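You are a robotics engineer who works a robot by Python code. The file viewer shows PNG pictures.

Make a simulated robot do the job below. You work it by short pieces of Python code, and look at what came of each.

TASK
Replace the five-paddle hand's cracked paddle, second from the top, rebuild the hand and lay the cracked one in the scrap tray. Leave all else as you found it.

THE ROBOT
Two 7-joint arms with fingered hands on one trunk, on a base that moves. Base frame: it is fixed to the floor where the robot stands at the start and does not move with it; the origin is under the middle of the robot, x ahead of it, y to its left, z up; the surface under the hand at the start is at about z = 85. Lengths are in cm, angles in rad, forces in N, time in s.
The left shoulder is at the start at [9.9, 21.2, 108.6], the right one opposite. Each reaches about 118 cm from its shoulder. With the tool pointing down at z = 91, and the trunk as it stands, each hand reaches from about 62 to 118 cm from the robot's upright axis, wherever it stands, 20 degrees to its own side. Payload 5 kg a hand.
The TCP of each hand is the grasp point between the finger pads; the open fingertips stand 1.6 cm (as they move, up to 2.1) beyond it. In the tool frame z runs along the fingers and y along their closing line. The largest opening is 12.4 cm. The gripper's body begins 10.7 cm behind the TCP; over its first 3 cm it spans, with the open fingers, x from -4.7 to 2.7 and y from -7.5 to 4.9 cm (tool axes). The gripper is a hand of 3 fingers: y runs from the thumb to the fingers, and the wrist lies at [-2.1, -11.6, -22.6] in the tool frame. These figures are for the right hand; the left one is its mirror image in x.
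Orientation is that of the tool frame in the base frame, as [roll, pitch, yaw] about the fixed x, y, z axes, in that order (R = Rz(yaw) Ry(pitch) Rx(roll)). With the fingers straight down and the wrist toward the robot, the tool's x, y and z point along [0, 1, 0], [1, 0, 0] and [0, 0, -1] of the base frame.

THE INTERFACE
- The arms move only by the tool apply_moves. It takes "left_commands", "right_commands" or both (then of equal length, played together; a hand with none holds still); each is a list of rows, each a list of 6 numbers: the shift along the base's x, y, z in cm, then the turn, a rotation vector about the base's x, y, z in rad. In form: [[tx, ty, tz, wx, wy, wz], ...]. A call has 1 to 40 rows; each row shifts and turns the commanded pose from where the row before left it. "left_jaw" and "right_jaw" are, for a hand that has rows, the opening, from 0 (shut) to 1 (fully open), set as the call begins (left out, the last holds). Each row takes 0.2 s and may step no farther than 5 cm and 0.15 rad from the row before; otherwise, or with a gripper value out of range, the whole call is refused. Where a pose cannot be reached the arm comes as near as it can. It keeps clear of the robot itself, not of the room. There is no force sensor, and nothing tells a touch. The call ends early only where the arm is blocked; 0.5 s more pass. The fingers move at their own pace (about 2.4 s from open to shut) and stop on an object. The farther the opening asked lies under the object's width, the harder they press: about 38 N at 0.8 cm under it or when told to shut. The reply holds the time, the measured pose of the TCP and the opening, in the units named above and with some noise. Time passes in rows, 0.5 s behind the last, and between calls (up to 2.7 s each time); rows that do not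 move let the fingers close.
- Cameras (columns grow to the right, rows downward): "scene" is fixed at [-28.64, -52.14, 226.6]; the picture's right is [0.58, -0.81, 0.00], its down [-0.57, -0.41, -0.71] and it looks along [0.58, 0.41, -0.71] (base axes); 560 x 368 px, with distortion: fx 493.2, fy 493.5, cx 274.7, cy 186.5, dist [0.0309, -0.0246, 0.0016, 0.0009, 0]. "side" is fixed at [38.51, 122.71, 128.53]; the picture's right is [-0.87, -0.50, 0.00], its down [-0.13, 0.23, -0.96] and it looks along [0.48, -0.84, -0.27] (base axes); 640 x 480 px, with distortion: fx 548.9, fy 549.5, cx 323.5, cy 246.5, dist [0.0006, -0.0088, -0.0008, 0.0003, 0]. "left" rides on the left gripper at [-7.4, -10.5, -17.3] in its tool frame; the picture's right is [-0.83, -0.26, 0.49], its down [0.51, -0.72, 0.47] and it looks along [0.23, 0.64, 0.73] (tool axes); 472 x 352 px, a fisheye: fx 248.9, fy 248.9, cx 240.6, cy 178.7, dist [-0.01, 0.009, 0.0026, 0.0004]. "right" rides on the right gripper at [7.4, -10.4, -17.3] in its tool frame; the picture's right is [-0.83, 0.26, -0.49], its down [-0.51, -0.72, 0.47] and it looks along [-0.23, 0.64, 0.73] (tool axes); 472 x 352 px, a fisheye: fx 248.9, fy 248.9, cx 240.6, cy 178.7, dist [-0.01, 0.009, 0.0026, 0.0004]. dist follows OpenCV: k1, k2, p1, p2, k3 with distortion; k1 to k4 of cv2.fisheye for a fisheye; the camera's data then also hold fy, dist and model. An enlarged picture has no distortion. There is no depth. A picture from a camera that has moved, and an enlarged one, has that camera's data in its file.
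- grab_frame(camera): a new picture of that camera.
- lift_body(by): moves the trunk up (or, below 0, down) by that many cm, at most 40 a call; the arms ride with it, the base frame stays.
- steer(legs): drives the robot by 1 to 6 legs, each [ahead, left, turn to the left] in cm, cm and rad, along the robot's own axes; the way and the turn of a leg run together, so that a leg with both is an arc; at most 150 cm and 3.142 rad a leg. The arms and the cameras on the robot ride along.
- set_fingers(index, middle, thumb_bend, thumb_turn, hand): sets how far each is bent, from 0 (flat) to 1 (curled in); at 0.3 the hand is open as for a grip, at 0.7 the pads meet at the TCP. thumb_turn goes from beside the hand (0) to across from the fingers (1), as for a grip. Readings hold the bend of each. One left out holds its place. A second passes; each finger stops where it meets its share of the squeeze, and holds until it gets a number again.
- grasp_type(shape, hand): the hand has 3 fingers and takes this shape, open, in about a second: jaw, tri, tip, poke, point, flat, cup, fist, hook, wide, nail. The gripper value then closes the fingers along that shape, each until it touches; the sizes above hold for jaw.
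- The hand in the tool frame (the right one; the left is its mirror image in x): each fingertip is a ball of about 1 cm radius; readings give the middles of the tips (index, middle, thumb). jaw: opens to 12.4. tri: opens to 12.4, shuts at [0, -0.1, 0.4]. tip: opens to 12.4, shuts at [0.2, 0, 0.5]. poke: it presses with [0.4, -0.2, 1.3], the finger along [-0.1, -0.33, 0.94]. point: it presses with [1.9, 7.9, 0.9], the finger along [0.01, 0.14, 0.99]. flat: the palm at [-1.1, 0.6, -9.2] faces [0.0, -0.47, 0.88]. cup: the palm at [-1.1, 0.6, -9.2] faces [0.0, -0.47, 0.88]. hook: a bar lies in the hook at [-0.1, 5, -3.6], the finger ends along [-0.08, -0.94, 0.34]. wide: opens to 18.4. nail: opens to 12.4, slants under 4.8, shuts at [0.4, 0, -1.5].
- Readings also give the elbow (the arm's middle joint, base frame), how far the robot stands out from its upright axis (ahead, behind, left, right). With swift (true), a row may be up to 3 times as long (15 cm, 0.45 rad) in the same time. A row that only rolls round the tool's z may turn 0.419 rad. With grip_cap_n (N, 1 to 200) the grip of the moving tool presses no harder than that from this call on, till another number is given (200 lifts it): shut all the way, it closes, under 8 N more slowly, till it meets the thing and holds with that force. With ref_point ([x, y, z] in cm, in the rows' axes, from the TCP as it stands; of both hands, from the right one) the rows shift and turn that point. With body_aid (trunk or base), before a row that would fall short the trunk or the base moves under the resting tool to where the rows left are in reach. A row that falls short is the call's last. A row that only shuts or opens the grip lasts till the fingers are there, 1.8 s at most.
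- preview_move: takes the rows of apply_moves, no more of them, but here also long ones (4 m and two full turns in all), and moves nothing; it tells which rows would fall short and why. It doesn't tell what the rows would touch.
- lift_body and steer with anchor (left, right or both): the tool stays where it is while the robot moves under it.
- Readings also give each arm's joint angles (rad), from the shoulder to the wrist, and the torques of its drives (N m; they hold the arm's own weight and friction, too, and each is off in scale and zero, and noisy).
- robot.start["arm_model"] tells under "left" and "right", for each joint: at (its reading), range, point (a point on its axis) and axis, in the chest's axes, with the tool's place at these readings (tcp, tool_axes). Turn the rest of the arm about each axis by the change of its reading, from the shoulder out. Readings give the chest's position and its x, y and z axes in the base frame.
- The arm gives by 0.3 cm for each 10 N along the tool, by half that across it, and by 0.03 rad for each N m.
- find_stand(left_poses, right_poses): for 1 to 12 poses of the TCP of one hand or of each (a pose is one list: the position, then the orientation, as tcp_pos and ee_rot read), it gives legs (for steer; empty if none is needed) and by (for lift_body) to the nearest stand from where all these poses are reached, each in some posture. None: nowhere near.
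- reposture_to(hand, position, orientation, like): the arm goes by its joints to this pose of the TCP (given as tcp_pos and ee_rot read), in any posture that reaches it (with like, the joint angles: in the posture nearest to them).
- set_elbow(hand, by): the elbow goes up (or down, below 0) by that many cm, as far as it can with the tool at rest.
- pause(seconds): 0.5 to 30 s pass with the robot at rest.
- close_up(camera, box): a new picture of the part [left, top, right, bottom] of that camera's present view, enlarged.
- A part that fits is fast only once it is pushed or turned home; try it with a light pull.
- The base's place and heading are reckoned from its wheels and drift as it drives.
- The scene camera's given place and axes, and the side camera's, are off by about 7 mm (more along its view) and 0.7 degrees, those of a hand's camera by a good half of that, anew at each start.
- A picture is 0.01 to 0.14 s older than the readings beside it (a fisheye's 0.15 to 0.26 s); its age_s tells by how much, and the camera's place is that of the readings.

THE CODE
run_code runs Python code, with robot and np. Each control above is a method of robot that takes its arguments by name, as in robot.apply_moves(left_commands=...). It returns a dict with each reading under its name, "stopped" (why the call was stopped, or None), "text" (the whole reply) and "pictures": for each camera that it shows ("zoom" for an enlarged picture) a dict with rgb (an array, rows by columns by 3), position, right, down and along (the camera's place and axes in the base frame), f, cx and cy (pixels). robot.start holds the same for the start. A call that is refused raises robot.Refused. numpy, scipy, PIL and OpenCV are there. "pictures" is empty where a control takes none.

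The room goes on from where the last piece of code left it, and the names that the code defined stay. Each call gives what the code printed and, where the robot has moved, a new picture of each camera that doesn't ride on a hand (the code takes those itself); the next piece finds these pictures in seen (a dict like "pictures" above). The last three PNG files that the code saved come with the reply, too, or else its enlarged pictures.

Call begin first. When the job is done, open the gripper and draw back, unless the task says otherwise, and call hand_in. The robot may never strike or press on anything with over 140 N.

Request:
begin()

```text
The code runs in /workdir/runs/start0.
time: 0.0
left_tcp_pos: [58.92, 48.84, 115.83]
left_ee_rot: [-3.14, 0.0, 1.571]
left_opening: 12.35
left_shape: jaw
left_bend: [0.3, 0.3, 0.3, 0.97]
left_fingertips: [[-0.85, 7.16, 0.42], [1.62, 7.12, 0.47], [0.01, -7.19, 0.18]]
left_joint angles: [1.662, 1.292, -0.178, 1.984, 1.415, -1.873, 0.469]
left_joint torques: [17.61, 16.82, 12.41, 1.07, -0.59, 1.27, -0.1]
left_elbow: [23.8, 66.97, 104.57]
right_tcp_pos: [70.83, -4.52, 119.62]
right_ee_rot: [-3.141, 0.0, 1.571]
right_opening: 12.37
right_shape: jaw
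right_bend: [0.3, 0.3, 0.3, 0.97]
right_fingertips: [[0.89, 7.1, 0.42], [-1.61, 7.11, 0.56], [0.04, -7.17, 0.18]]
right_joint angles: [2.309, 0.496, -0.934, 1.843, 1.175, -2.011, 1.105]
right_joint torques: [53.86, -1.27, 19.76, -6.69, -0.64, 0.82, 0.11]
right_elbow: [53.0, -41.25, 115.45]
trunk travel left (down, up): [-27.5, 28.8]
robot x, y, heading: [-0.25, 0.06, 0.002]
stands out: [80.4, 29.7, 75.9, 50.4]
chest position: [8.23, 0.1, 109.67]
chest axes: [[0.8074, 0.0, -0.59], [0.0, 1.0, 0.0], [0.59, 0.0, 0.8074]]
at 0 s; pictures: scene, side
```

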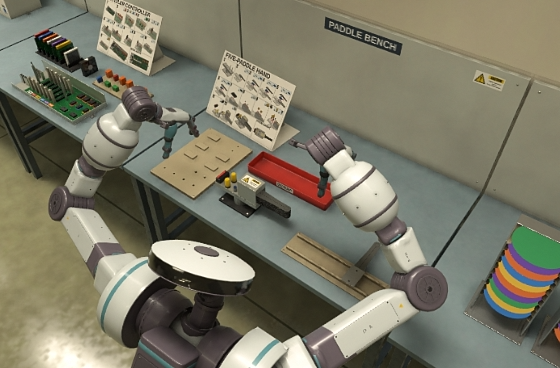

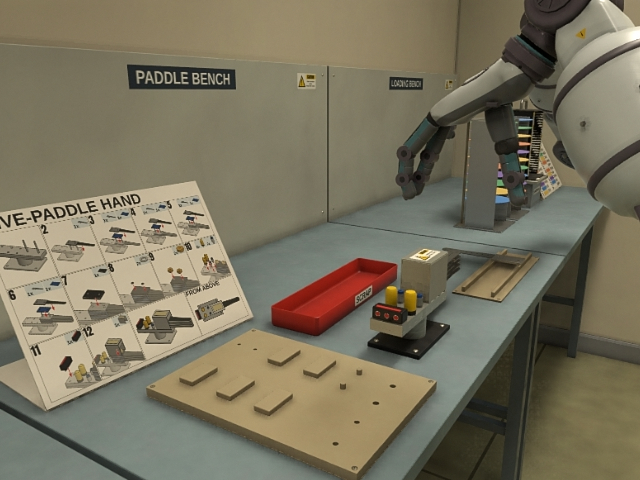

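```python
from PIL import Image
import cv2
def sv(p,name):
    Image.fromarray(p['rgb']).save(name)
def zoom(cam,box,name):
    r=robot.close_up(camera=cam,box=box)
    p=r['pictures']['zoom']
    sv(p,name); return p
p=zoom('side',[0,170,260,420],'a.png');print(p['rgb'].shape,{k:v for k,v in p.items() if k!='rgb'})
p=zoom('scene',[200,45,305,155],'b.png')
p=zoom('side',[350,230,480,370],'c.png')
print(robot.start.keys())
print(robot.start['arm_model'])
```

```text
(480, 640, 3) {'position': array([ 38.51, 122.71, 128.53]), 'right': array([-0.8676, -0.4973,  0.    ]), 'down': array([-0.1347,  0.235 , -0.9626]), 'along': array([ 0.4787, -0.8352, -0.2708]), 'f': 1052.6, 'cx': 633.2, 'cy': 146.3, 'age_s': 0.087}
dict_keys(['stopped', 'text', 'time', 'left_tcp_pos', 'left_ee_rot', 'left_opening', 'left_shape', 'left_bend', 'left_fingertips', 'left_joint angles', 'left_joint torques', 'left_elbow', 'right_tcp_pos', 'right_ee_rot', 'right_opening', 'right_shape', 'right_bend', 'right_fingertips', 'right_joint angles', 'right_joint torques', 'right_elbow', 'trunk travel left (down, up)', 'robot x, y, heading', 'stands out', 'chest position', 'chest axes', 'pictures', 'arm_model'])
{'left': {'at': [1.66225, 1.29172, -0.1775, 1.98514, 1.41546, -1.87309, 0.46967], 'range': [[-1.15192, 2.96706], [-0.40143, 2.56563], [-2.56563, 2.56563], [0.03491, 2.51327], [-2.86234, 2.86234], [-2.00713, 2.00713], [-3.00197, 3.00197]], 'point': [[2.0, 12.79, 0.0], [2.0, 21.17, 0.0], [5.94, 34.97, 0.36], [15.41, 66.99, 4.78], [15.89, 63.98, 19.04], [14.75, 51.02, 46.1], [20.01, 51.02, 44.51]], 'axis': [[0.0, -1.0, 0.0], [-0.0913, 0.0, 0.9958], [-0.2744, -0.9613, -0.0252], [0.9584, -0.2712, -0.0894], [0.038, 0.4315, -0.9013], [-0.1313, -0.892, -0.4326], [-0.957, 0.0002, 0.2901]], 'slides': [False, False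, False, False, False, False, False], 'tcp': [37.4, 48.88, 34.72], 'tool_axes': [[0.0, 1.0, -0.0005], [0.8076, 0.0003, 0.5897], [0.5897, -0.0005, -0.8076]]}, 'right': {'at': [2.30994, 0.49602, -0.93305, 1.84254, 1.17478, -2.00992, 1.10479], 'range': [[-1.15192, 2.96706], [-0.40143, 2.56563], [-2.56563, 2.56563], [0.03491, 2.51327], [-2.86234, 2.86234], [-2.00713, 2.00713], [-3.00197, 3.00197]], 'point': [[2.0, -12.8, 0.0], [2.0, -21.17, 0.0], [11.33, -28.0, 8.5], [32.67, -41.4, 30.85], [30.73, -30.95, 40.82], [22.06, -6.67, 56.23], [27.33, -6.67, 54.63]], 'axis': [[0.0, -1.0, 0.0], [0.6736, 0.0, -0.7391], [0.65, -0.4759, 0.5924], [-0.7506, -0.5236, 0.4029], [-0.2885, 0.8084, 0.5131], [0.2589, -0.45, 0.8547], [0.957, -0.0003, -0.2901]], 'slides': [False, False, False, False, False, False, False], 'tcp': [44.71, -4.54, 44.84], 'tool_axes': [[0.0005, 1.0, 0.0007], [0.8076, -0.0008, 0.5897], [0.5897, 0.0002, -0.8076]]}}
at 0 s; pictures: a.png, b.png, c.png
```

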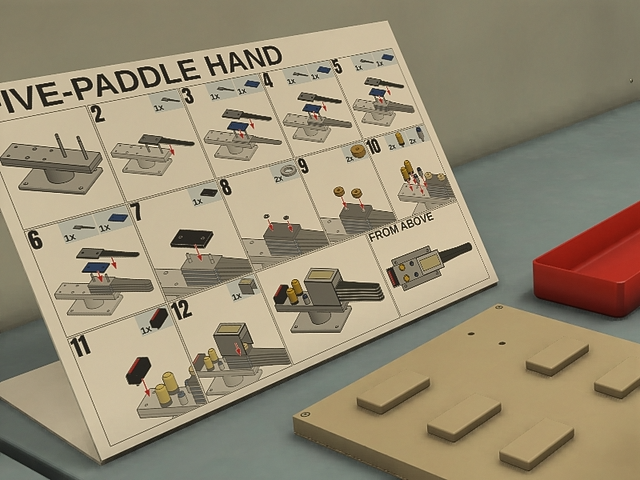

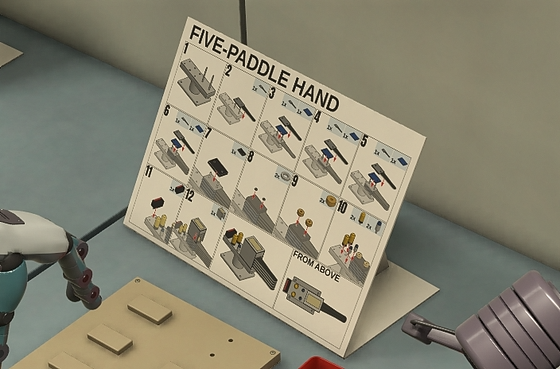

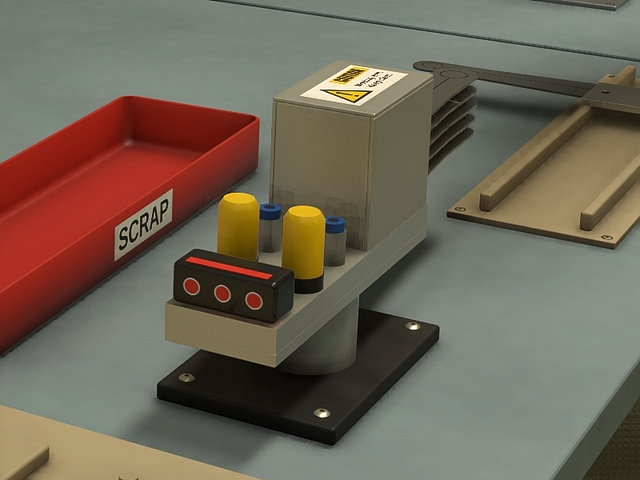

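```python
p=zoom('side',[0,200,110,282],'a.png')
p=zoom('side',[100,190,230,290],'b.png')
p=zoom('side',[0,280,130,400],'c.png')
```

```text
at 0 s; pictures: a.png, b.png, c.png
```

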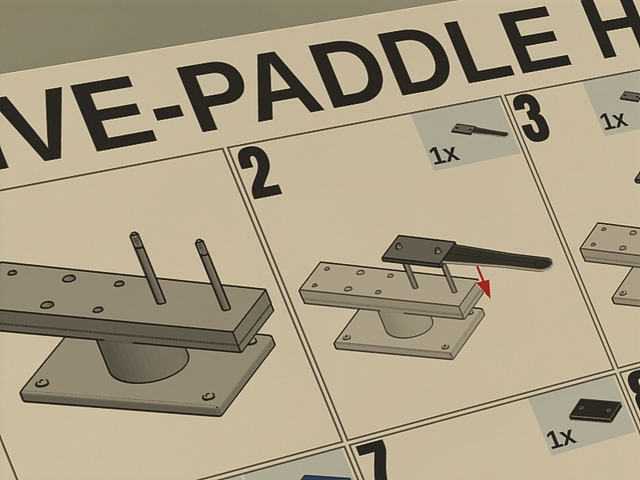

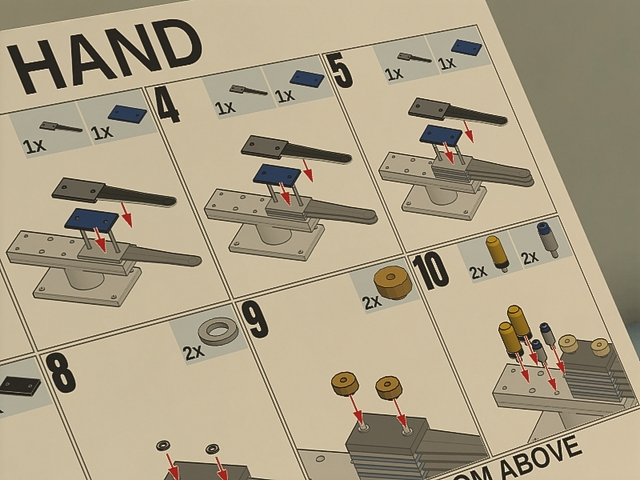

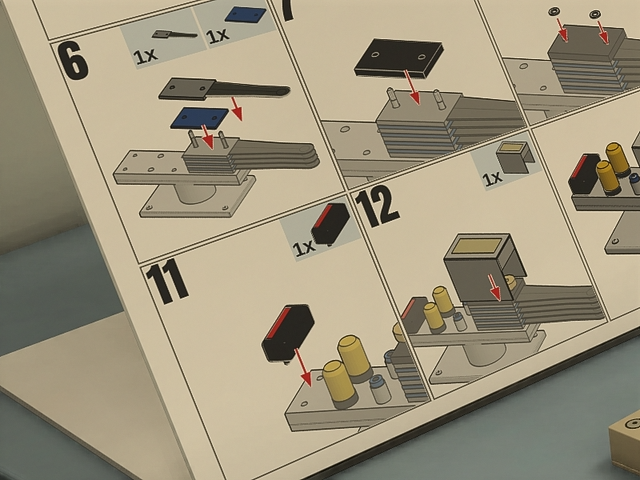

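```python
p=zoom('side',[110,265,250,370],'a.png')
p=zoom('scene',[140,120,300,230],'b.png')
p=zoom('scene',[265,210,415,310],'c.png')
```

```text
at 0 s; pictures: a.png, b.png, c.png
```

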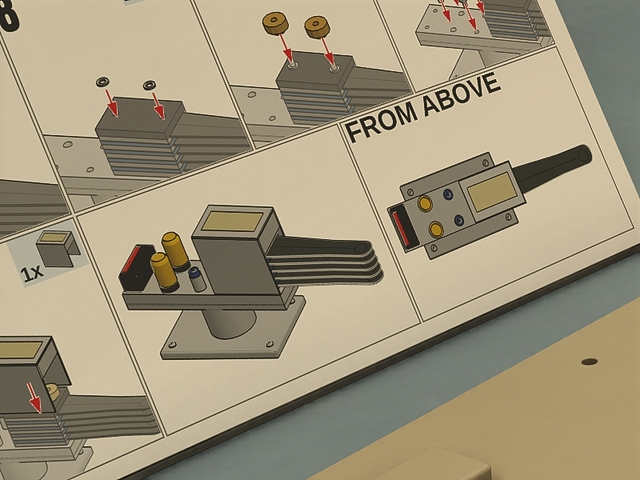

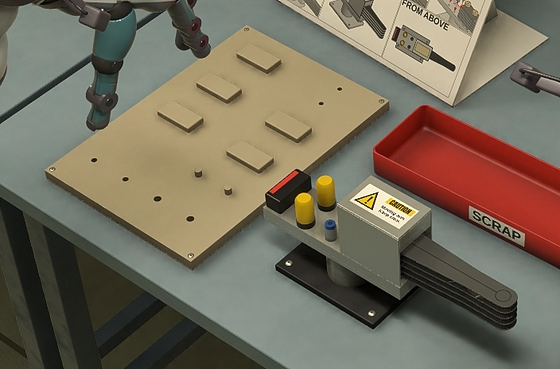

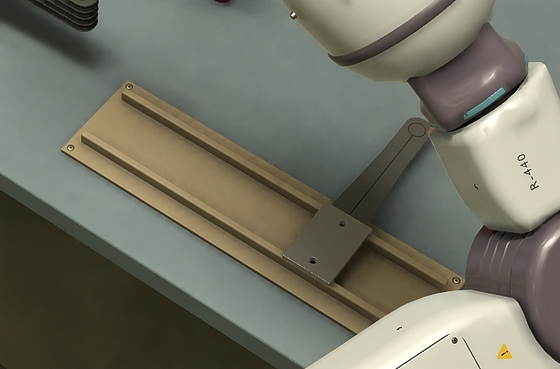

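```python
r=robot.grab_frame(camera='left'); L=r['pictures']['left']; sv(L,'a.png'); print({k:v for k,v in L.items() if k!='rgb'})
r=robot.grab_frame(camera='right'); R=r['pictures']['right']; sv(R,'b.png'); print({k:v for k,v in R.items() if k!='rgb'})
print(r['text'])
r=robot.grab_frame(camera='scene'); S=r['pictures']['scene']; print({k:v for k,v in S.items() if k!='rgb'})
import time
```

```text
{'position': array([ 48.42,  41.49, 133.1 ]), 'right': array([-0.2629, -0.8297, -0.4925]), 'down': array([-0.7209,  0.5081, -0.4712]), 'along': array([ 0.6412,  0.2312, -0.7317]), 'f': 248.9, 'cx': 240.6, 'cy': 178.7, 'fy': 248.9, 'dist': array([-0.01  ,  0.009 ,  0.0026,  0.0004]), 'model': 'fisheye', 'age_s': 0.177}
{'position': array([ 60.43,   2.86, 137.04]), 'right': array([ 0.261 , -0.8303,  0.4924]), 'down': array([-0.7233, -0.506 , -0.47  ]), 'along': array([ 0.6395, -0.2335, -0.7325]), 'f': 248.9, 'cx': 240.6, 'cy': 178.7, 'fy': 248.9, 'dist': array([-0.01  ,  0.009 ,  0.0026,  0.0004]), 'model': 'fisheye', 'age_s': 0.182}
taken
{'position': array([-28.64, -52.14, 226.6 ]), 'right': array([ 0.5834, -0.8122,  0.    ]), 'down': array([-0.5731, -0.4117, -0.7086]), 'along': array([ 0.5755,  0.4134, -0.7056]), 'f': 493.2, 'cx': 274.7, 'cy': 186.5, 'fy': 493.5, 'dist': array([ 0.0309, -0.0246,  0.0016,  0.0009,  0.    ]), 'model': 'radial', 'age_s': 0.049}
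at 0 s; pictures: a.png, b.png
```

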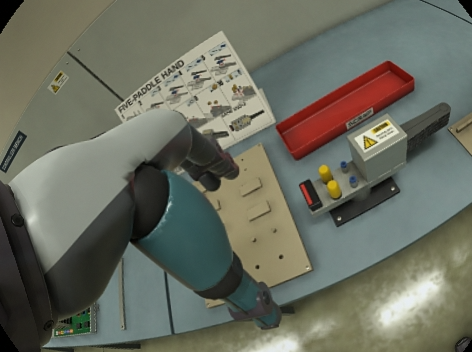

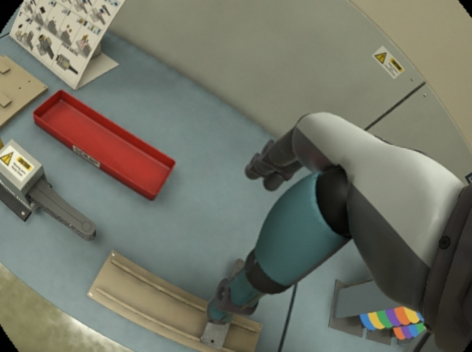

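```python
lib = r'''
import numpy as np, cv2, pickle
from PIL import Image
from scipy.spatial.transform import Rotation as Rot
np.set_printoptions(precision=3,suppress=True,linewidth=160)
def axes(p):
    M=np.array([p['right'],p['down'],p['along']],float)
    U,_,V=np.linalg.svd(M); return U@V
def Km(p): return np.array([[p['f'],0,p['cx']],[0,p.get('fy',p['f']),p['cy']],[0,0,1]],float)
def rayc(p,u,v):
    m=p.get('model'); pt=np.array([[[u,v]]],float)
    if m=='fisheye':
        x=(u-p['cx'])/p['f']; y=(v-p['cy'])/p['fy']; td=np.hypot(x,y); k=p['dist']; t=td
        for _ in range(10): t=td/(1+k[0]*t**2+k[1]*t**4+k[2]*t**6+k[3]*t**8)
        return np.array([np.sin(t)*x/max(td,1e-9),np.sin(t)*y/max(td,1e-9),np.cos(t)])
    elif m=='radial': x,y=cv2.undistortPoints(pt,Km(p),np.array(p['dist'],float))[0,0]
    else: x=(u-p['cx'])/p['f']; y=(v-p['cy'])/p.get('fy',p['f'])
    d=np.array([x,y,1.]); return d/np.linalg.norm(d)
def ray(p,u,v): return axes(p).T@rayc(p,u,v)
def onz(p,u,v,z):
    d=ray(p,u,v); o=np.array(p['position'],float); return o+d*(z-o[2])/d[2]
def projc(p,c):
    c=np.atleast_2d(c); m=p.get('model')
    if m=='fisheye':
        rr=np.hypot(c[:,0],c[:,1]); t=np.arctan2(rr,c[:,2]); k=p['dist']
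        td=t*(1+k[0]*t**2+k[1]*t**4+k[2]*t**6+k[3]*t**8); s=td/np.maximum(rr,1e-9)
        return np.c_[p['f']*c[:,0]*s+p['cx'],p['fy']*c[:,1]*s+p['cy']]
    if m=='radial':
        return cv2.projectPoints(c.astype(float),np.zeros(3),np.zeros(3),Km(p),np.array(p['dist'],float))[0][:,0]
    return np.c_[p['f']*c[:,0]/c[:,2]+p['cx'],p.get('fy',p['f'])*c[:,1]/c[:,2]+p['cy']]
def proj(p,X):
    X=np.array(X,float); c=(np.atleast_2d(X)-np.array(p['position']))@axes(p).T
    o=projc(p,c); return o[0] if X.ndim==1 else o
def tri(obs):
    A=np.zeros((3,3)); b=np.zeros(3)
    for p,u,v in obs:
        d=ray(p,u,v); M=np.eye(3)-np.outer(d,d); A+=M; b+=M@np.array(p['position'])
    X=np.linalg.solve(A,b)
    res=[np.linalg.norm(np.cross(X-np.array(p['position']),ray(p,u,v))) for p,u,v in obs]
    return X,np.round(res,2)
def sv(p,name,scale=1):
    a=p['rgb'] if isinstance(p,dict) else p
    if scale!=1: a=cv2.resize(a,None,fx=scale,fy=scale,interpolation=cv2.INTER_CUBIC)
    Image.fromarray(a).save(name)
'''
open('lib.py','w').write(lib); exec(lib)
def zoom(cam,box,name=None):
    r=robot.close_up(camera=cam,box=[float(b) for b in box]); p=r['pictures']['zoom']
    if name: sv(p,name)
    return p
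Z1=zoom('left',[285,105,425,235],'a.png'); print({k:v for k,v in Z1.items() if k!='rgb'},Z1['rgb'].shape)
Z2=zoom('scene',[212,160,297,225],'b.png'); print({k:v for k,v in Z2.items() if k!='rgb'},Z2['rgb'].shape)
Z3=zoom('side',[355,240,475,365],'c.png');print({k:v for k,v in Z3.items() if k!='rgb'},Z3['rgb'].shape)
```

```text
{'position': array([ 48.42,  41.49, 133.1 ]), 'right': array([-0.263, -0.83 , -0.492]), 'down': array([-0.721,  0.508, -0.471]), 'along': array([ 0.641,  0.231, -0.732]), 'f': 609.4, 'cx': -110.3, 'cy': 264.7, 'age_s': 0.177} (472, 472, 3)
{'position': array([-28.64, -52.14, 226.6 ]), 'right': array([ 0.583, -0.812,  0.   ]), 'down': array([-0.573, -0.412, -0.709]), 'along': array([ 0.576,  0.413, -0.706]), 'f': 2803.2, 'cx': 394.7, 'cy': 150.4, 'age_s': 0.049} (369, 560, 3)
{'position': array([ 38.51, 122.71, 128.53]), 'right': array([-0.868, -0.497,  0.   ]), 'down': array([-0.135,  0.235, -0.963]), 'along': array([ 0.479, -0.835, -0.271]), 'f': 2107.9, 'cx': -31.5, 'cy': 24.9, 'age_s': 0.087} (480, 640, 3)
at 0 s; pictures: a.png, b.png, c.png
```

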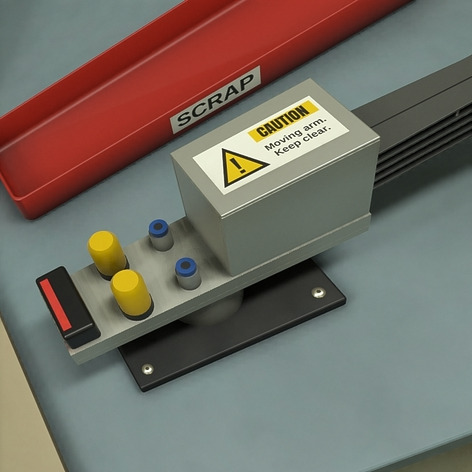

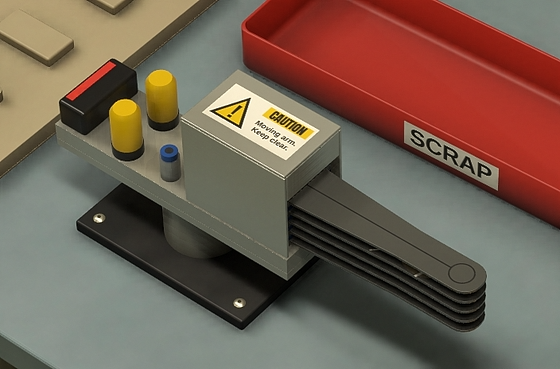

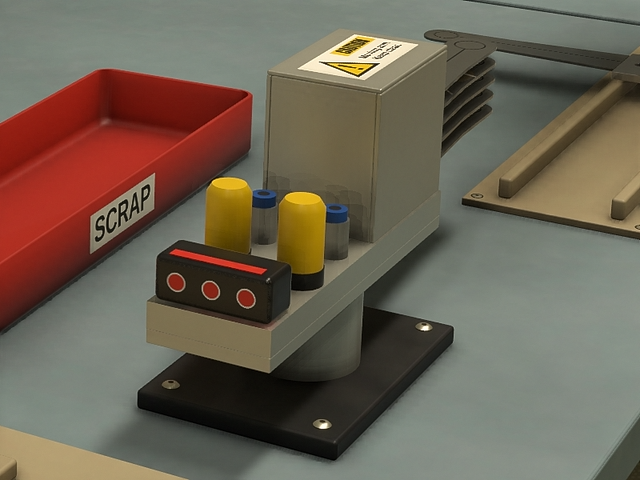

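```python
pts={'A':[(171,154),(238,70),(267,72)],'B':[(310,79),(341,127),(343,29)],'C':[(380,138),(285,179),(446,44)],'D':[(221,217),(180,115),(379,92)],
's1':[(147,369),(99,218),(322,424)],'s2':[(318,293),(239,303),(423,326)],
'y1':[(101,240),(160,77),(229,184)],'y2':[(126,280),(123,107),(301,198)],'b2':[(185,266),(169,151),(336,208)]}
for k,v in pts.items():
    print(k,tri([(Z,*uv) for Z,uv in zip((Z1,Z2,Z3),v)]), tri([(Z,*uv) for Z,uv in zip((Z2,Z3),v[1:])]))
for n,(u,v) in {'board':(152,172),'b2':(210,128),'b3':(251,149),'b4':(195,197),'rack1':(281,251),'rack2':(299,232),'rack3':(391,285),'pad':(352,275),'padtip':(377,244),'tray1':(247,168),'tray2':(262,154),'tray3':(335,196),'tray4':(325,210)}.items():
    print(n,onz(S,u,v,86))
```

```text
A (array([ 73.366,  33.298, 100.325]), array([1.1 , 1.15, 0.79])) (array([ 73.663,  34.292, 100.234]), array([0.65, 0.65]))
B (array([ 72.827,  24.816, 100.456]), array([0.92, 1.06, 0.81])) (array([ 73.186,  25.579, 100.285]), array([0.71, 0.71]))
C (array([ 67.302,  25.063, 100.418]), array([0.91, 0.86, 0.74])) (array([ 67.688,  25.834, 100.2  ]), array([0.5, 0.5]))
D (array([ 67.766,  33.67 , 100.399]), array([1.12, 1.17, 0.86])) (array([ 68.102,  34.734, 100.252]), array([0.67, 0.67]))
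s1 (array([67.135, 41.099, 87.025]), array([1.11, 1.08, 0.71])) (array([67.307, 42.115, 87.047]), array([0.52, 0.52]))
s2 (array([66.52 , 28.684, 87.117]), array([1.01, 0.9 , 0.76])) (array([66.835, 29.54 , 86.944]), array([0.49, 0.49]))
y1 (array([72.649, 39.405, 96.811]), array([1.15, 1.23, 0.78])) (array([72.837, 40.486, 96.809]), array([0.67, 0.67]))
y2 (array([69.07 , 39.586, 96.827]), array([1.18, 1.19, 0.77])) (array([69.282, 40.729, 96.799]), array([0.56, 0.56]))
b2 (array([68.829, 35.817, 95.178]), array([1.04, 1.07, 0.76])) (array([69.078, 36.786, 95.099]), array([0.59, 0.59]))
board [63.222 76.674 86.   ]
b2 [99.589 76.498 86.   ]
b3 [98.857 52.209 86.   ]
b4 [62.882 52.403 86.   ]
rack1 [60.873  9.394 86.   ]
rack2 [71.934  9.049 86.   ]
rack3 [ 70.802 -28.74   86.   ]
pad [ 66.673 -16.182  86.   ]
padtip [ 83.715 -16.886  86.   ]
tray1 [88.185 46.097 86.   ]
tray2 [99.005 46.316 86.   ]
tray3 [95.643  7.732 86.   ]
tray4 [86.928  7.014 86.   ]
at 0 s; pictures: none, as the robot has not moved
```

```python
lib2 = r'''
ST={}
def upd(r):
    for k,v in r.items():
        if k!='pictures': ST[k]=v
    return r
def meas(h): return np.array(ST[h+'_tcp_pos'],float), Rot.from_euler('xyz',ST[h+'_ee_rot']).as_matrix()
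R0=np.array([[0,1,0],[1,0,0],[0,0,-1.]]).T
def Rz(a): return Rot.from_rotvec([0,0,a]).as_matrix()
def Rx(a): return Rot.from_rotvec([a,0,0]).as_matrix()
def Ry(a): return Rot.from_rotvec([0,a,0]).as_matrix()
def eul(R): return [float(x) for x in Rot.from_matrix(R).as_euler('xyz')]
def rv(R): return Rot.from_matrix(R).as_rotvec()
'''
exec(lib2); upd(robot.start)
A=[]
for i in range(6):
    r=upd(robot.pause(seconds=0.5)); A.append(list(r['left_tcp_pos'])+list(r['left_ee_rot'])+list(r['right_tcp_pos'])+list(r['right_ee_rot']))
print(np.array(A)); print(r['text'])
print(r['left_fingertips'])
def fs(h,pos,R):
    kw={h+'_poses':[[float(x) for x in pos]+eul(R)]}
    r=robot.find_stand(**kw); return r['text']
print(fs('left',[70,29,97],R0))
print(fs('right',[70,29,97],R0))
print(fs('right',[66,-16,88],Rz(np.pi/2)@R0))
print(fs('left',[66,-16,88],Rz(np.pi/2)@R0))
```

```text
[[ 58.92   48.85  115.83   -3.14    0.      1.571  70.83   -4.52  119.61   -3.141   0.      1.569]
 [ 58.92   48.84  115.83   -3.14    0.      1.571  70.83   -4.52  119.62   -3.141   0.      1.569]
 [ 58.92   48.84  115.83   -3.14    0.      1.571  70.83   -4.52  119.62   -3.141   0.      1.569]
 [ 58.92   48.84  115.83   -3.14    0.      1.571  70.83   -4.52  119.62   -3.141   0.      1.571]
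 [ 58.92   48.84  115.83   -3.14    0.      1.571  70.83   -4.52  119.62   -3.141   0.      1.571]
 [ 58.92   48.84  115.83   -3.14    0.      1.571  70.83   -4.52  119.62   -3.141   0.      1.571]]
time: 3.1
left_tcp_pos: [58.92, 48.84, 115.83]
left_ee_rot: [-3.14, 0.0, 1.571]
left_opening: 12.35
left_shape: jaw
left_bend: [0.3, 0.3, 0.3, 0.97]
left_fingertips: [[-0.85, 7.16, 0.42], [1.62, 7.12, 0.47], [0.01, -7.19, 0.18]]
left_joint angles: [1.662, 1.292, -0.178, 1.984, 1.415, -1.873, 0.469]
left_joint torques: [17.2, 16.75, 12.43, 1.14, -0.6, 1.25, -0.05]
left_elbow: [23.8, 66.97, 104.57]
right_tcp_pos: [70.83, -4.52, 119.62]
right_ee_rot: [-3.141, 0.0, 1.571]
right_opening: 12.37
right_shape: jaw
right_bend: [0.3, 0.3, 0.3, 0.97]
right_fingertips: [[0.89, 7.1, 0.42], [-1.61, 7.11, 0.56], [0.04, -7.17, 0.18]]
right_joint angles: [2.309, 0.496, -0.934, 1.843, 1.175, -2.011, 1.105]
right_joint torques: [52.41, -1.08, 20.95, -5.38, -0.61, 0.69, 0.06]
right_elbow: [53.0, -41.25, 115.45]
trunk travel left (down, up): [-27.5, 28.8]
robot x, y, heading: [-0.25, 0.06, 0.002]
stands out: [80.4, 29.7, 75.9, 50.4]
chest position: [8.23, 0.1, 109.67]
chest axes: [[0.8074, 0.0, -0.59], [0.0, 1.0, 0.0], [0.59, 0.0, 0.8074]]
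[[-0.85, 7.16, 0.42], [1.62, 7.12, 0.47], [0.01, -7.19, 0.18]]
legs: []
by: 0.0
legs: []
by: 0.0
legs: []
by: 0.0
legs: [[7.5, 0.0, 0.0]]
by: 0.0
at 3 s; pictures: scene, side
```

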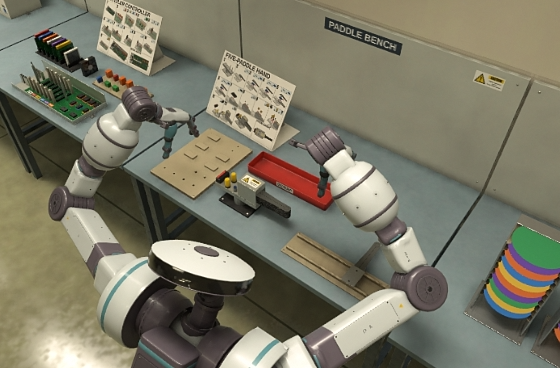

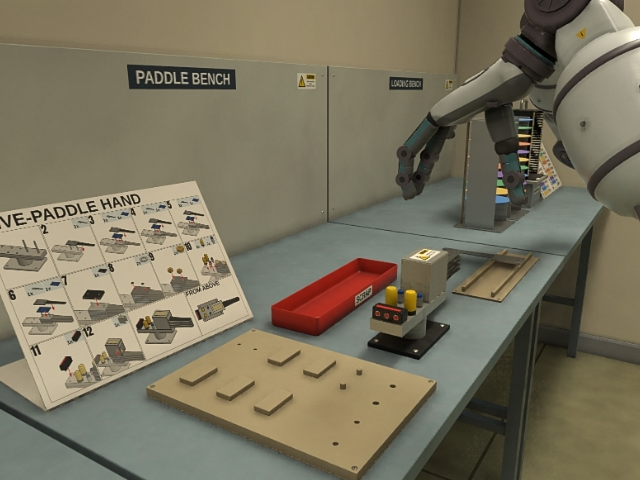

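```python
lib3 = r'''
CMD={}
def sync(h):
    p,R=meas(h); CMD[h]=(p,R)
def mkrows(p0,R0_,p1,R1,v,w,nmin=1):
    d=np.array(p1,float)-p0; a=rv(R1@R0_.T)
    n=max(nmin,int(np.ceil(np.linalg.norm(d)/v-1e-9)),int(np.ceil(np.linalg.norm(a)/w-1e-9)))
    return [[float(x) for x in list(d/n)+list(a/n)] for _ in range(n)]
def plan(h,wps,v=3,w=0.12):
    p,R=CMD[h]; rows=[]
    for wp in wps:
        p1=p if wp[0] is None else np.array(wp[0],float); R1=R if (len(wp)<2 or wp[1] is None) else wp[1]
        vv=wp[2] if len(wp)>2 else v
        rows+=mkrows(p,R,p1,R1,vv,w); p,R=p1,R1
    return rows,p,R
def prev(h,wps,v=4,w=0.14):
    rows,p,R=plan(h,wps,v,w)
    return robot.preview_move(**{h+'_commands':rows[:40]})['text']
def rep(h):
    p,R=meas(h); pc,Rc=CMD[h]
    return '%s p=%s err=%s rerr=%s open=%.2f'%(h,p,p-pc,rv(R@Rc.T),ST[h+'_opening'])
class Stop(Exception): pass
def path(h,wps,v=3,w=0.12,jaw=None,cap=None,quiet=False,hold=0,strict=True):
    rows,p,R=plan(h,wps,v,w); rows+=[[0.]*6]*hold
    while rows:
        kw={h+'_commands':rows[:40]}; rows=rows[40:]
        if jaw is not None: kw[h+'_jaw']=float(jaw)
        if cap is not None: kw['grip_cap_n']=cap
        r=upd(robot.apply_moves(**kw))
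        if r['stopped']:
            print('STOPPED',r['stopped']); sync(h); print(rep(h))
            if strict: raise Stop(r['stopped'])
            return r
    CMD[h]=(p,R)
    if not quiet: print(rep(h))
    return r
def go(h,p=None,R=None,**k): return path(h,[(p,R)],**k)
def rel(h,d,**k): return path(h,[(CMD[h][0]+np.array(d,float),None)],**k)
def grip(h,jaw,cap=None,n=1,**k): return path(h,[(None,None)],jaw=jaw,cap=cap,hold=n-1,**k)
def grab(cam,name=None,scale=1):
    r=upd(robot.grab_frame(camera=cam)); p=r['pictures'][cam]; tag(p,cam)
    if name: sv(p,name,scale)
    return p
def tag(p,cam):
    p['cam']=cam
    if cam in('left','right'): p['tcp'],p['R']=meas(cam)
    p['pos0']=np.array(p['position']); p['ax0']=axes(p)
    if cam in CAL: fix(p)
def zoom(cam,box,name=None):
    r=upd(robot.close_up(camera=cam,box=[float(b) for b in box])); p=r['pictures']['zoom']; tag(p,cam)
    if name: sv(p,name)
    return p
def fix(p):
    cam=p['cam']; c=CAL[cam]
    A=Rot.from_rotvec(c[3:6]).as_matrix()@p['ax0']
    p['position']=p['pos0']+p['ax0'].T@c[:3]; p['right'],p['down'],p['along']=A
    return p
SIZE={'left':(472,352),'right':(472,352),'scene':(560,368),'side':(640,480)}
def look(cam,X,rad,name=None,base=None):
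    f=base or grab(cam); X=np.array(X,float); u,v=proj(f,X); d=np.linalg.norm(X-f['position']); s=max(f['f']*rad/d,8)
    W,H=SIZE[cam]
    b=[max(0,u-s),max(0,v-s),min(W,u+s),min(H,v+s)]
    return zoom(cam,b,name)
'''
CAL={}
exec(lib3); sync('left'); sync('right')
open('lib.py','w').write(lib+lib2+lib3)
print(prev('left',[([68,76,106],R0)]))
print(prev('left',[([70,29,106],R0),([70,29,92],R0)]))
print(prev('right',[([66,-16,106],Rz(np.pi/2)@R0),([66,-16,88],None)]))
```

```text
every row is in reach
left fingertips at the last pose, as now bent (base frame): [[75.1, 75.1, 105.5], [75.1, 77.6, 105.4], [60.8, 76.0, 105.7]]
every row is in reach
left fingertips at the last pose, as now bent (base frame): [[77.1, 28.2, 91.6], [77.1, 30.7, 91.5], [62.8, 29.1, 91.8]]
every row is in reach
right fingertips at the last pose, as now bent (base frame): [[65.1, -9.0, 87.5], [67.6, -9.0, 87.4], [66.0, -23.3, 87.8]]
at 3 s; pictures: scene, side
```

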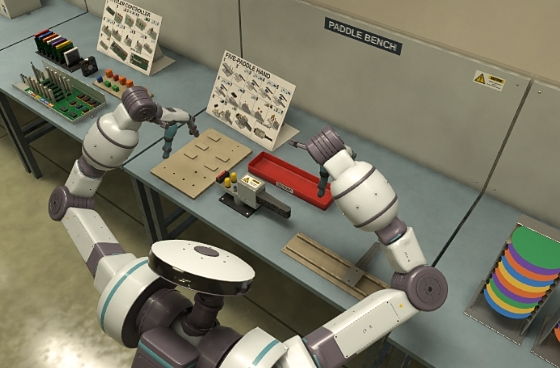

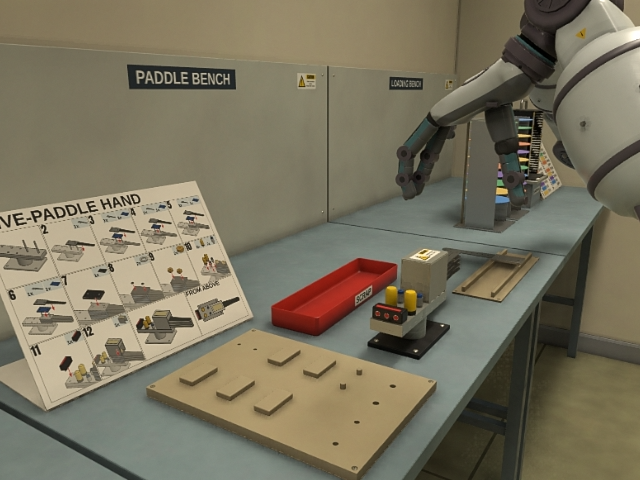

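```python
go('left',[68,78,108],R0)
f=grab('left','a.png',2)
```

```text
left p=[ 68.05  77.86 107.99] err=[ 0.05 -0.14 -0.01] rerr=[-0.002  0.002  0.   ] open=12.38
at 6 s; pictures: scene, side, a.png
```

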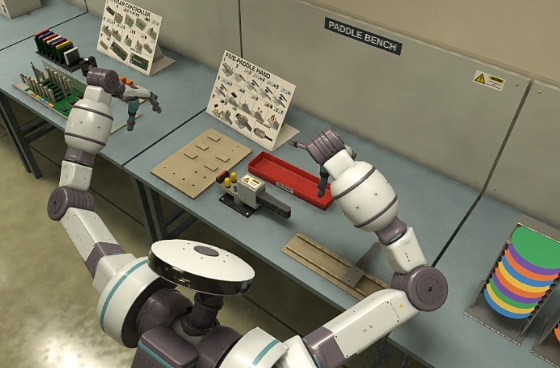

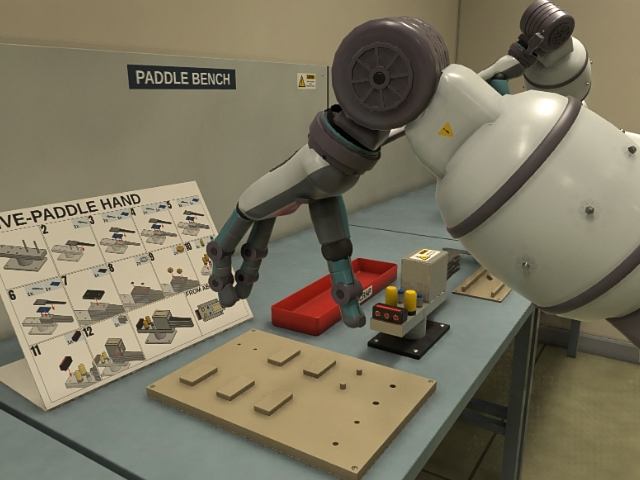

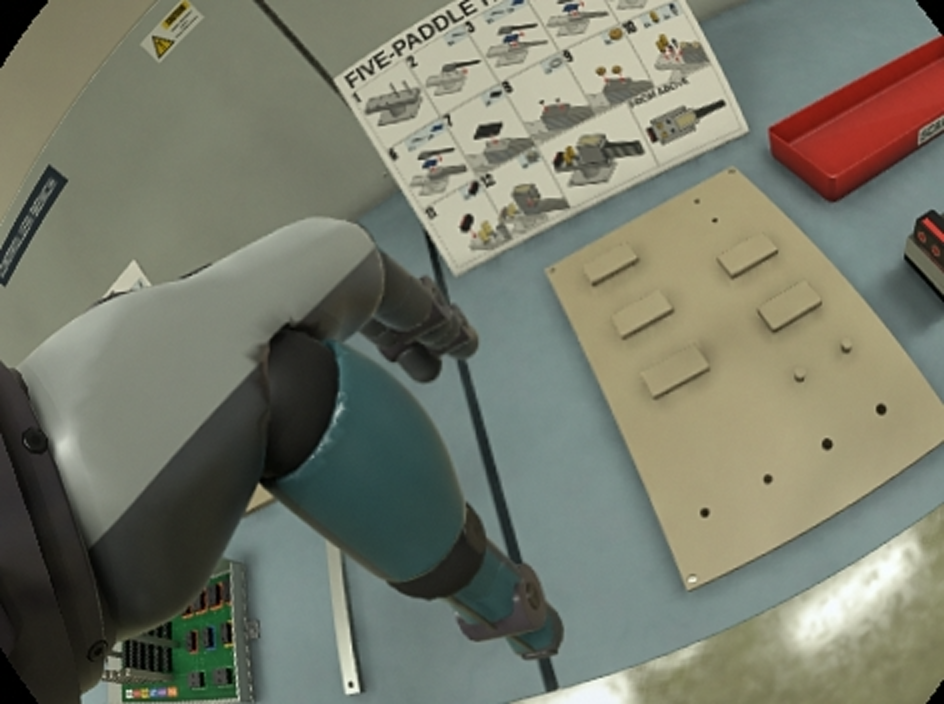

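```python
lib4=r'''
def ortho(p,c,half,res=0.02,e1=(0,-1,0),e2=(-1,0,0)):
    # picture of the plane through c; columns along e1, rows along e2
    hx,hy=(half,half) if np.isscalar(half) else half
    a=np.arange(-hx,hx+1e-9,res); b=np.arange(-hy,hy+1e-9,res)
    Aa,Bb=np.meshgrid(a,b); X=np.array(c,float)+Aa[...,None]*np.array(e1,float)+Bb[...,None]*np.array(e2,float)
    uv=proj(p,X.reshape(-1,3)).reshape(*Aa.shape,2).astype(np.float32)
    return cv2.remap(p['rgb'],uv[...,0],uv[...,1],cv2.INTER_CUBIC),X
def darkblob(p,c,r,half=1.6):
    im,X=ortho(p,c,half); g=cv2.GaussianBlur(im.astype(np.float32).mean(2),(0,0),1.5)
    bg=np.median(g); lo=np.percentile(g,0.5)
    m=(g<(bg+lo)/2).astype(np.uint8); n,lab,st,ce=cv2.connectedComponentsWithStats(m)
    best=None
    for i in range(1,n):
        x,y,w,h,a=st[i]; rr=np.sqrt(a/np.pi)*0.02
        if x==0 or y==0 or x+w==m.shape[1] or y+h==m.shape[0]: continue
        if 0.6*r<rr<1.5*r and 0.75<w/h<1.33 and a>0.68*w*h: best=(X[lab==i].mean(0),rr)
    return best,im
OBS=[]
def addobs(name,p,X):
    c=axes(p)@(X-p['position']); OBS.append(dict(n=name,cam=p['cam'],pos0=p['pos0'],ax0=p['ax0'],c=c/np.linalg.norm(c),view=VIEW))
def tile(ims,name,ncol=None,h=None):
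    ims=[i['rgb'] if isinstance(i,dict) else i for i in ims]
    if h: ims=[cv2.resize(i,(int(round(i.shape[1]*h/i.shape[0])),h),interpolation=cv2.INTER_CUBIC) for i in ims]
    H=max(i.shape[0] for i in ims); W=max(i.shape[1] for i in ims); ncol=ncol or len(ims); nr=-(-len(ims)//ncol)
    o=np.zeros((H*nr,W*ncol,3),np.uint8)
    for k,i in enumerate(ims): o[(k//ncol)*H:(k//ncol)*H+i.shape[0],(k%ncol)*W:(k%ncol)*W+i.shape[1]]=i
    sv(o,name)
'''
exec(lib4)
F={}
for n,(u,v,r) in {'H1':(705,513,.25),'H2':(767,479,.25),'H3':(827,444,.3),'H4':(881,409,.3),'H5':(715,220,.25),'H6':(697,201,.25)}.items():
    F[n]=[onz(f,u/2,v/2,86.5),r]
VIEW=0
def survey(cam,names,show=None):
    global VIEW
    VIEW+=1
    f=grab(cam); ims=[]; out=[]
    W,H=SIZE[cam]
    for n in names:
        X,r=F[n]; u,v=proj(f,X)
        c=axes(f)@(X-f['position'])
        if not(15<u<W-15 and 15<v<H-15) or c[2]<0.45*np.linalg.norm(c): continue
        p=look(cam,X,2.4,base=f); b,im=darkblob(p,X,r); ims.append(im)
        if b is not None: addobs(n,p,b[0]); out.append('%s d=%s r=%.2f'%(n,np.round(b[0]-X,2)[:2],b[1]))
    print(cam,VIEW,'; '.join(out))
    if show: tile(ims,show)
    return f
print(F)
survey('left',list(F),'a.png');
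```

```text
{'H1': [array([66.258, 70.212, 86.5  ]), 0.25], 'H2': [array([66.073, 64.742, 86.5  ]), 0.25], 'H3': [array([65.783, 59.181, 86.5  ]), 0.3], 'H4': [array([65.521, 53.683, 86.5  ]), 0.3], 'H5': [array([90.845, 53.986, 86.5  ]), 0.25], 'H6': [array([94.473, 53.845, 86.5  ]), 0.25]}
left 1 H1 d=[ 0.03 -0.  ] r=0.36; H2 d=[-0.05 -0.04] r=0.36; H5 d=[-0.07  0.07] r=0.30; H6 d=[-0.09  0.04] r=0.30
at 6 s; pictures: a.png
```

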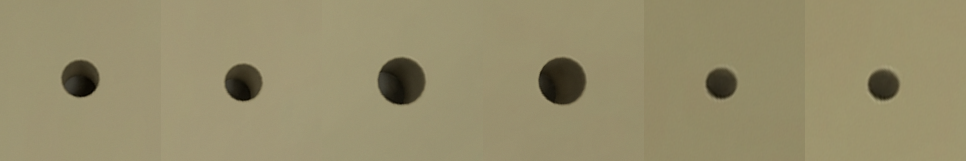

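```python
lib4=lib4.replace("m=(g<(bg+lo)/2)","m=(g<bg*0.76)"); exec(lib4)
for n,r in zip(F,[.37,.37,.47,.47,.3,.3]): F[n][1]=r
survey('left',list(F));
PL=[([76,72,100],R0),([72,66,99],Rz(0.45)@R0),([70,72,102],Rz(-0.4)@R0),([80,74,104],Ry(-0.35)@R0),([72,74,104],Rx(0.35)@R0),([70,68,104],Rx(-0.3)@R0),([70,70,118],Ry(-0.1)@R0)]
print(prev('left',PL[:4],v=30,w=1)); print(prev('left',PL,v=40,w=1.5))
```

```text
left 2 H1 d=[ 0.03 -0.  ] r=0.39; H2 d=[-0.05 -0.04] r=0.38; H3 d=[-0.02  0.02] r=0.48; H4 d=[-0.02  0.03] r=0.48; H5 d=[-0.06  0.06] r=0.32; H6 d=[-0.09  0.04] r=0.32
every row is in reach
left fingertips at the last pose, as now bent (base frame): [[86.9, 73.1, 106.0], [86.9, 75.6, 105.9], [73.4, 74.0, 101.3]]
every row is in reach
left fingertips at the last pose, as now bent (base frame): [[77.2, 69.1, 118.3], [77.2, 71.6, 118.2], [62.9, 70.0, 117.0]]
at 6 s; pictures: scene, side, 046_zoom.png, 047_zoom.png, 048_zoom.png
```

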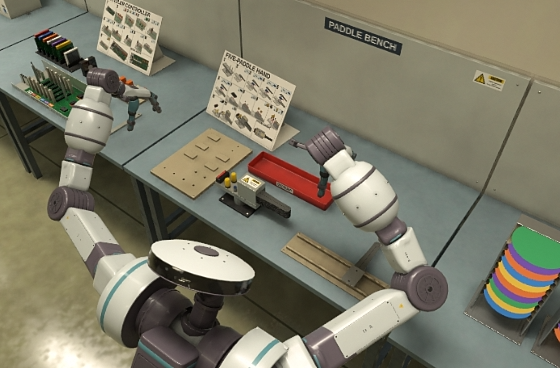

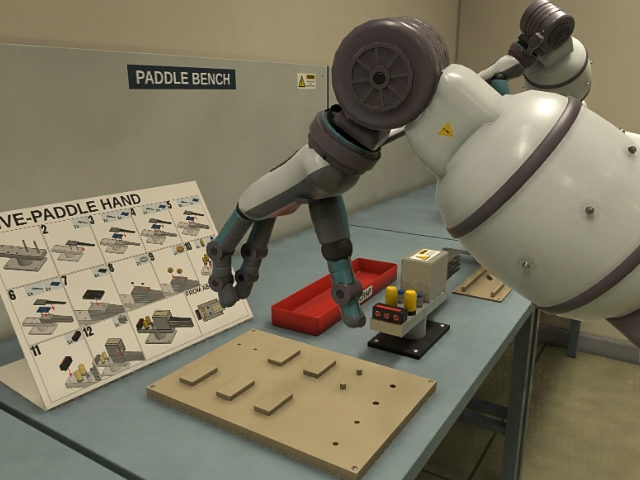

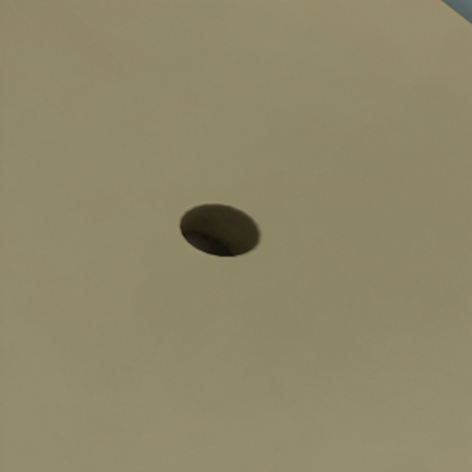

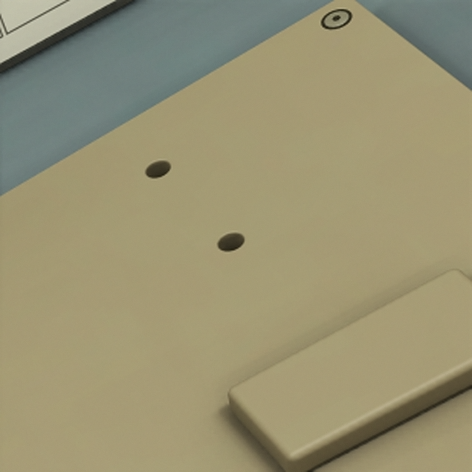

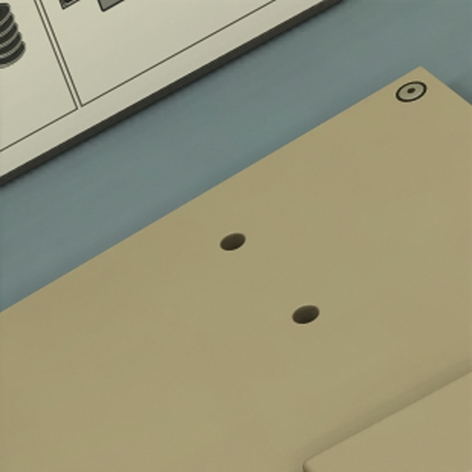

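```python
fs_=[]
for p_,R_ in PL:
    go('left',p_,R_,hold=2); fs_.append(survey('left',list(F))); print(ST['left_elbow'],ST['chest position'])
tile(fs_,'a.png',ncol=3)
```

```text
left p=[76.11 71.98 99.88] err=[ 0.11 -0.02 -0.12] rerr=[-0.     0.002  0.   ] open=12.38
left 3 H1 d=[0.22 0.08] r=0.39; H2 d=[0.15 0.02] r=0.39; H3 d=[0.18 0.05] r=0.49; H4 d=[0.2  0.02] r=0.49; H5 d=[0.29 0.05] r=0.32; H6 d=[0.29 0.03] r=0.32
[27.24, 65.28, 100.48] [8.24, 0.12, 109.71]
left p=[72.1  66.18 99.02] err=[0.1  0.18 0.02] rerr=[ 0.006 -0.005  0.001] open=12.38
left 4 H2 d=[ 0.23 -0.03] r=0.39; H3 d=[0.25 0.03] r=0.49; H4 d=[0.24 0.03] r=0.49; H5 d=[0.08 0.01] r=0.31; H6 d=[ 0.02 -0.03] r=0.32
[21.42, 67.11, 101.61] [8.28, -0.09, 109.72]
left p=[ 70.03  71.97 101.9 ] err=[ 0.03 -0.03 -0.1 ] rerr=[-0.002 -0.001 -0.002] open=12.38
left 5 H1 d=[0.19 0.19] r=0.38; H2 d=[0.11 0.16] r=0.38; H3 d=[0.14 0.23] r=0.48; H4 d=[0.14 0.25] r=0.48; H5 d=[-0.02  0.28] r=0.31; H6 d=[-0.07  0.25] r=0.31
[23.8, 66.47, 101.82] [8.19, -0.13, 109.99]
left p=[ 79.96  74.28 104.  ] err=[-0.04  0.28  0.  ] rerr=[ 0.001 -0.002  0.002] open=12.38
left 6 H5 d=[0.06 0.39] r=0.32; H6 d=[0.03 0.36] r=0.31
[24.14, 66.15, 99.59] [8.37, -0.01, 109.61]
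left p=[ 72.02  74.18 104.05] err=[0.02 0.18 0.05] rerr=[ 0.003 -0.002  0.003] open=12.38
left 7 H1 d=[0.21 0.08] r=0.39; H2 d=[0.14 0.05] r=0.38; H3 d=[0.2  0.12] r=0.48; H5 d=[-0.    0.23] r=0.31; H6 d=[-0.07  0.22] r=0.31
[22.47, 66.85, 103.22] [8.41, 0.01, 109.6]
left p=[ 70.19  68.01 104.01] err=[0.19 0.01 0.01] rerr=[ 0.    -0.003  0.002] open=12.38
left 8 H2 d=[0.2  0.07] r=0.38; H3 d=[0.23 0.11] r=0.49; H4 d=[0.23 0.09] r=0.49; H5 d=[0.28 0.11] r=0.32; H6 d=[0.27 0.08] r=0.32
[21.9, 67.19, 101.73] [8.37, -0.11, 109.66]
left p=[ 70.06  70.07 117.89] err=[ 0.06  0.07 -0.11] rerr=[-0.002 -0.002  0.005] open=12.38
left 9 H1 d=[0.27 0.16] r=0.39; H2 d=[0.2  0.13] r=0.38; H3 d=[0.23 0.2 ] r=0.48; H4 d=[0.23 0.2 ] r=0.48; H5 d=[0.15 0.23] r=0.32; H6 d=[0.12 0.21] r=0.32
[27.49, 65.85, 105.73] [8.26, 0.07, 109.65]
at 17 s; pictures: scene, side, a.png
```

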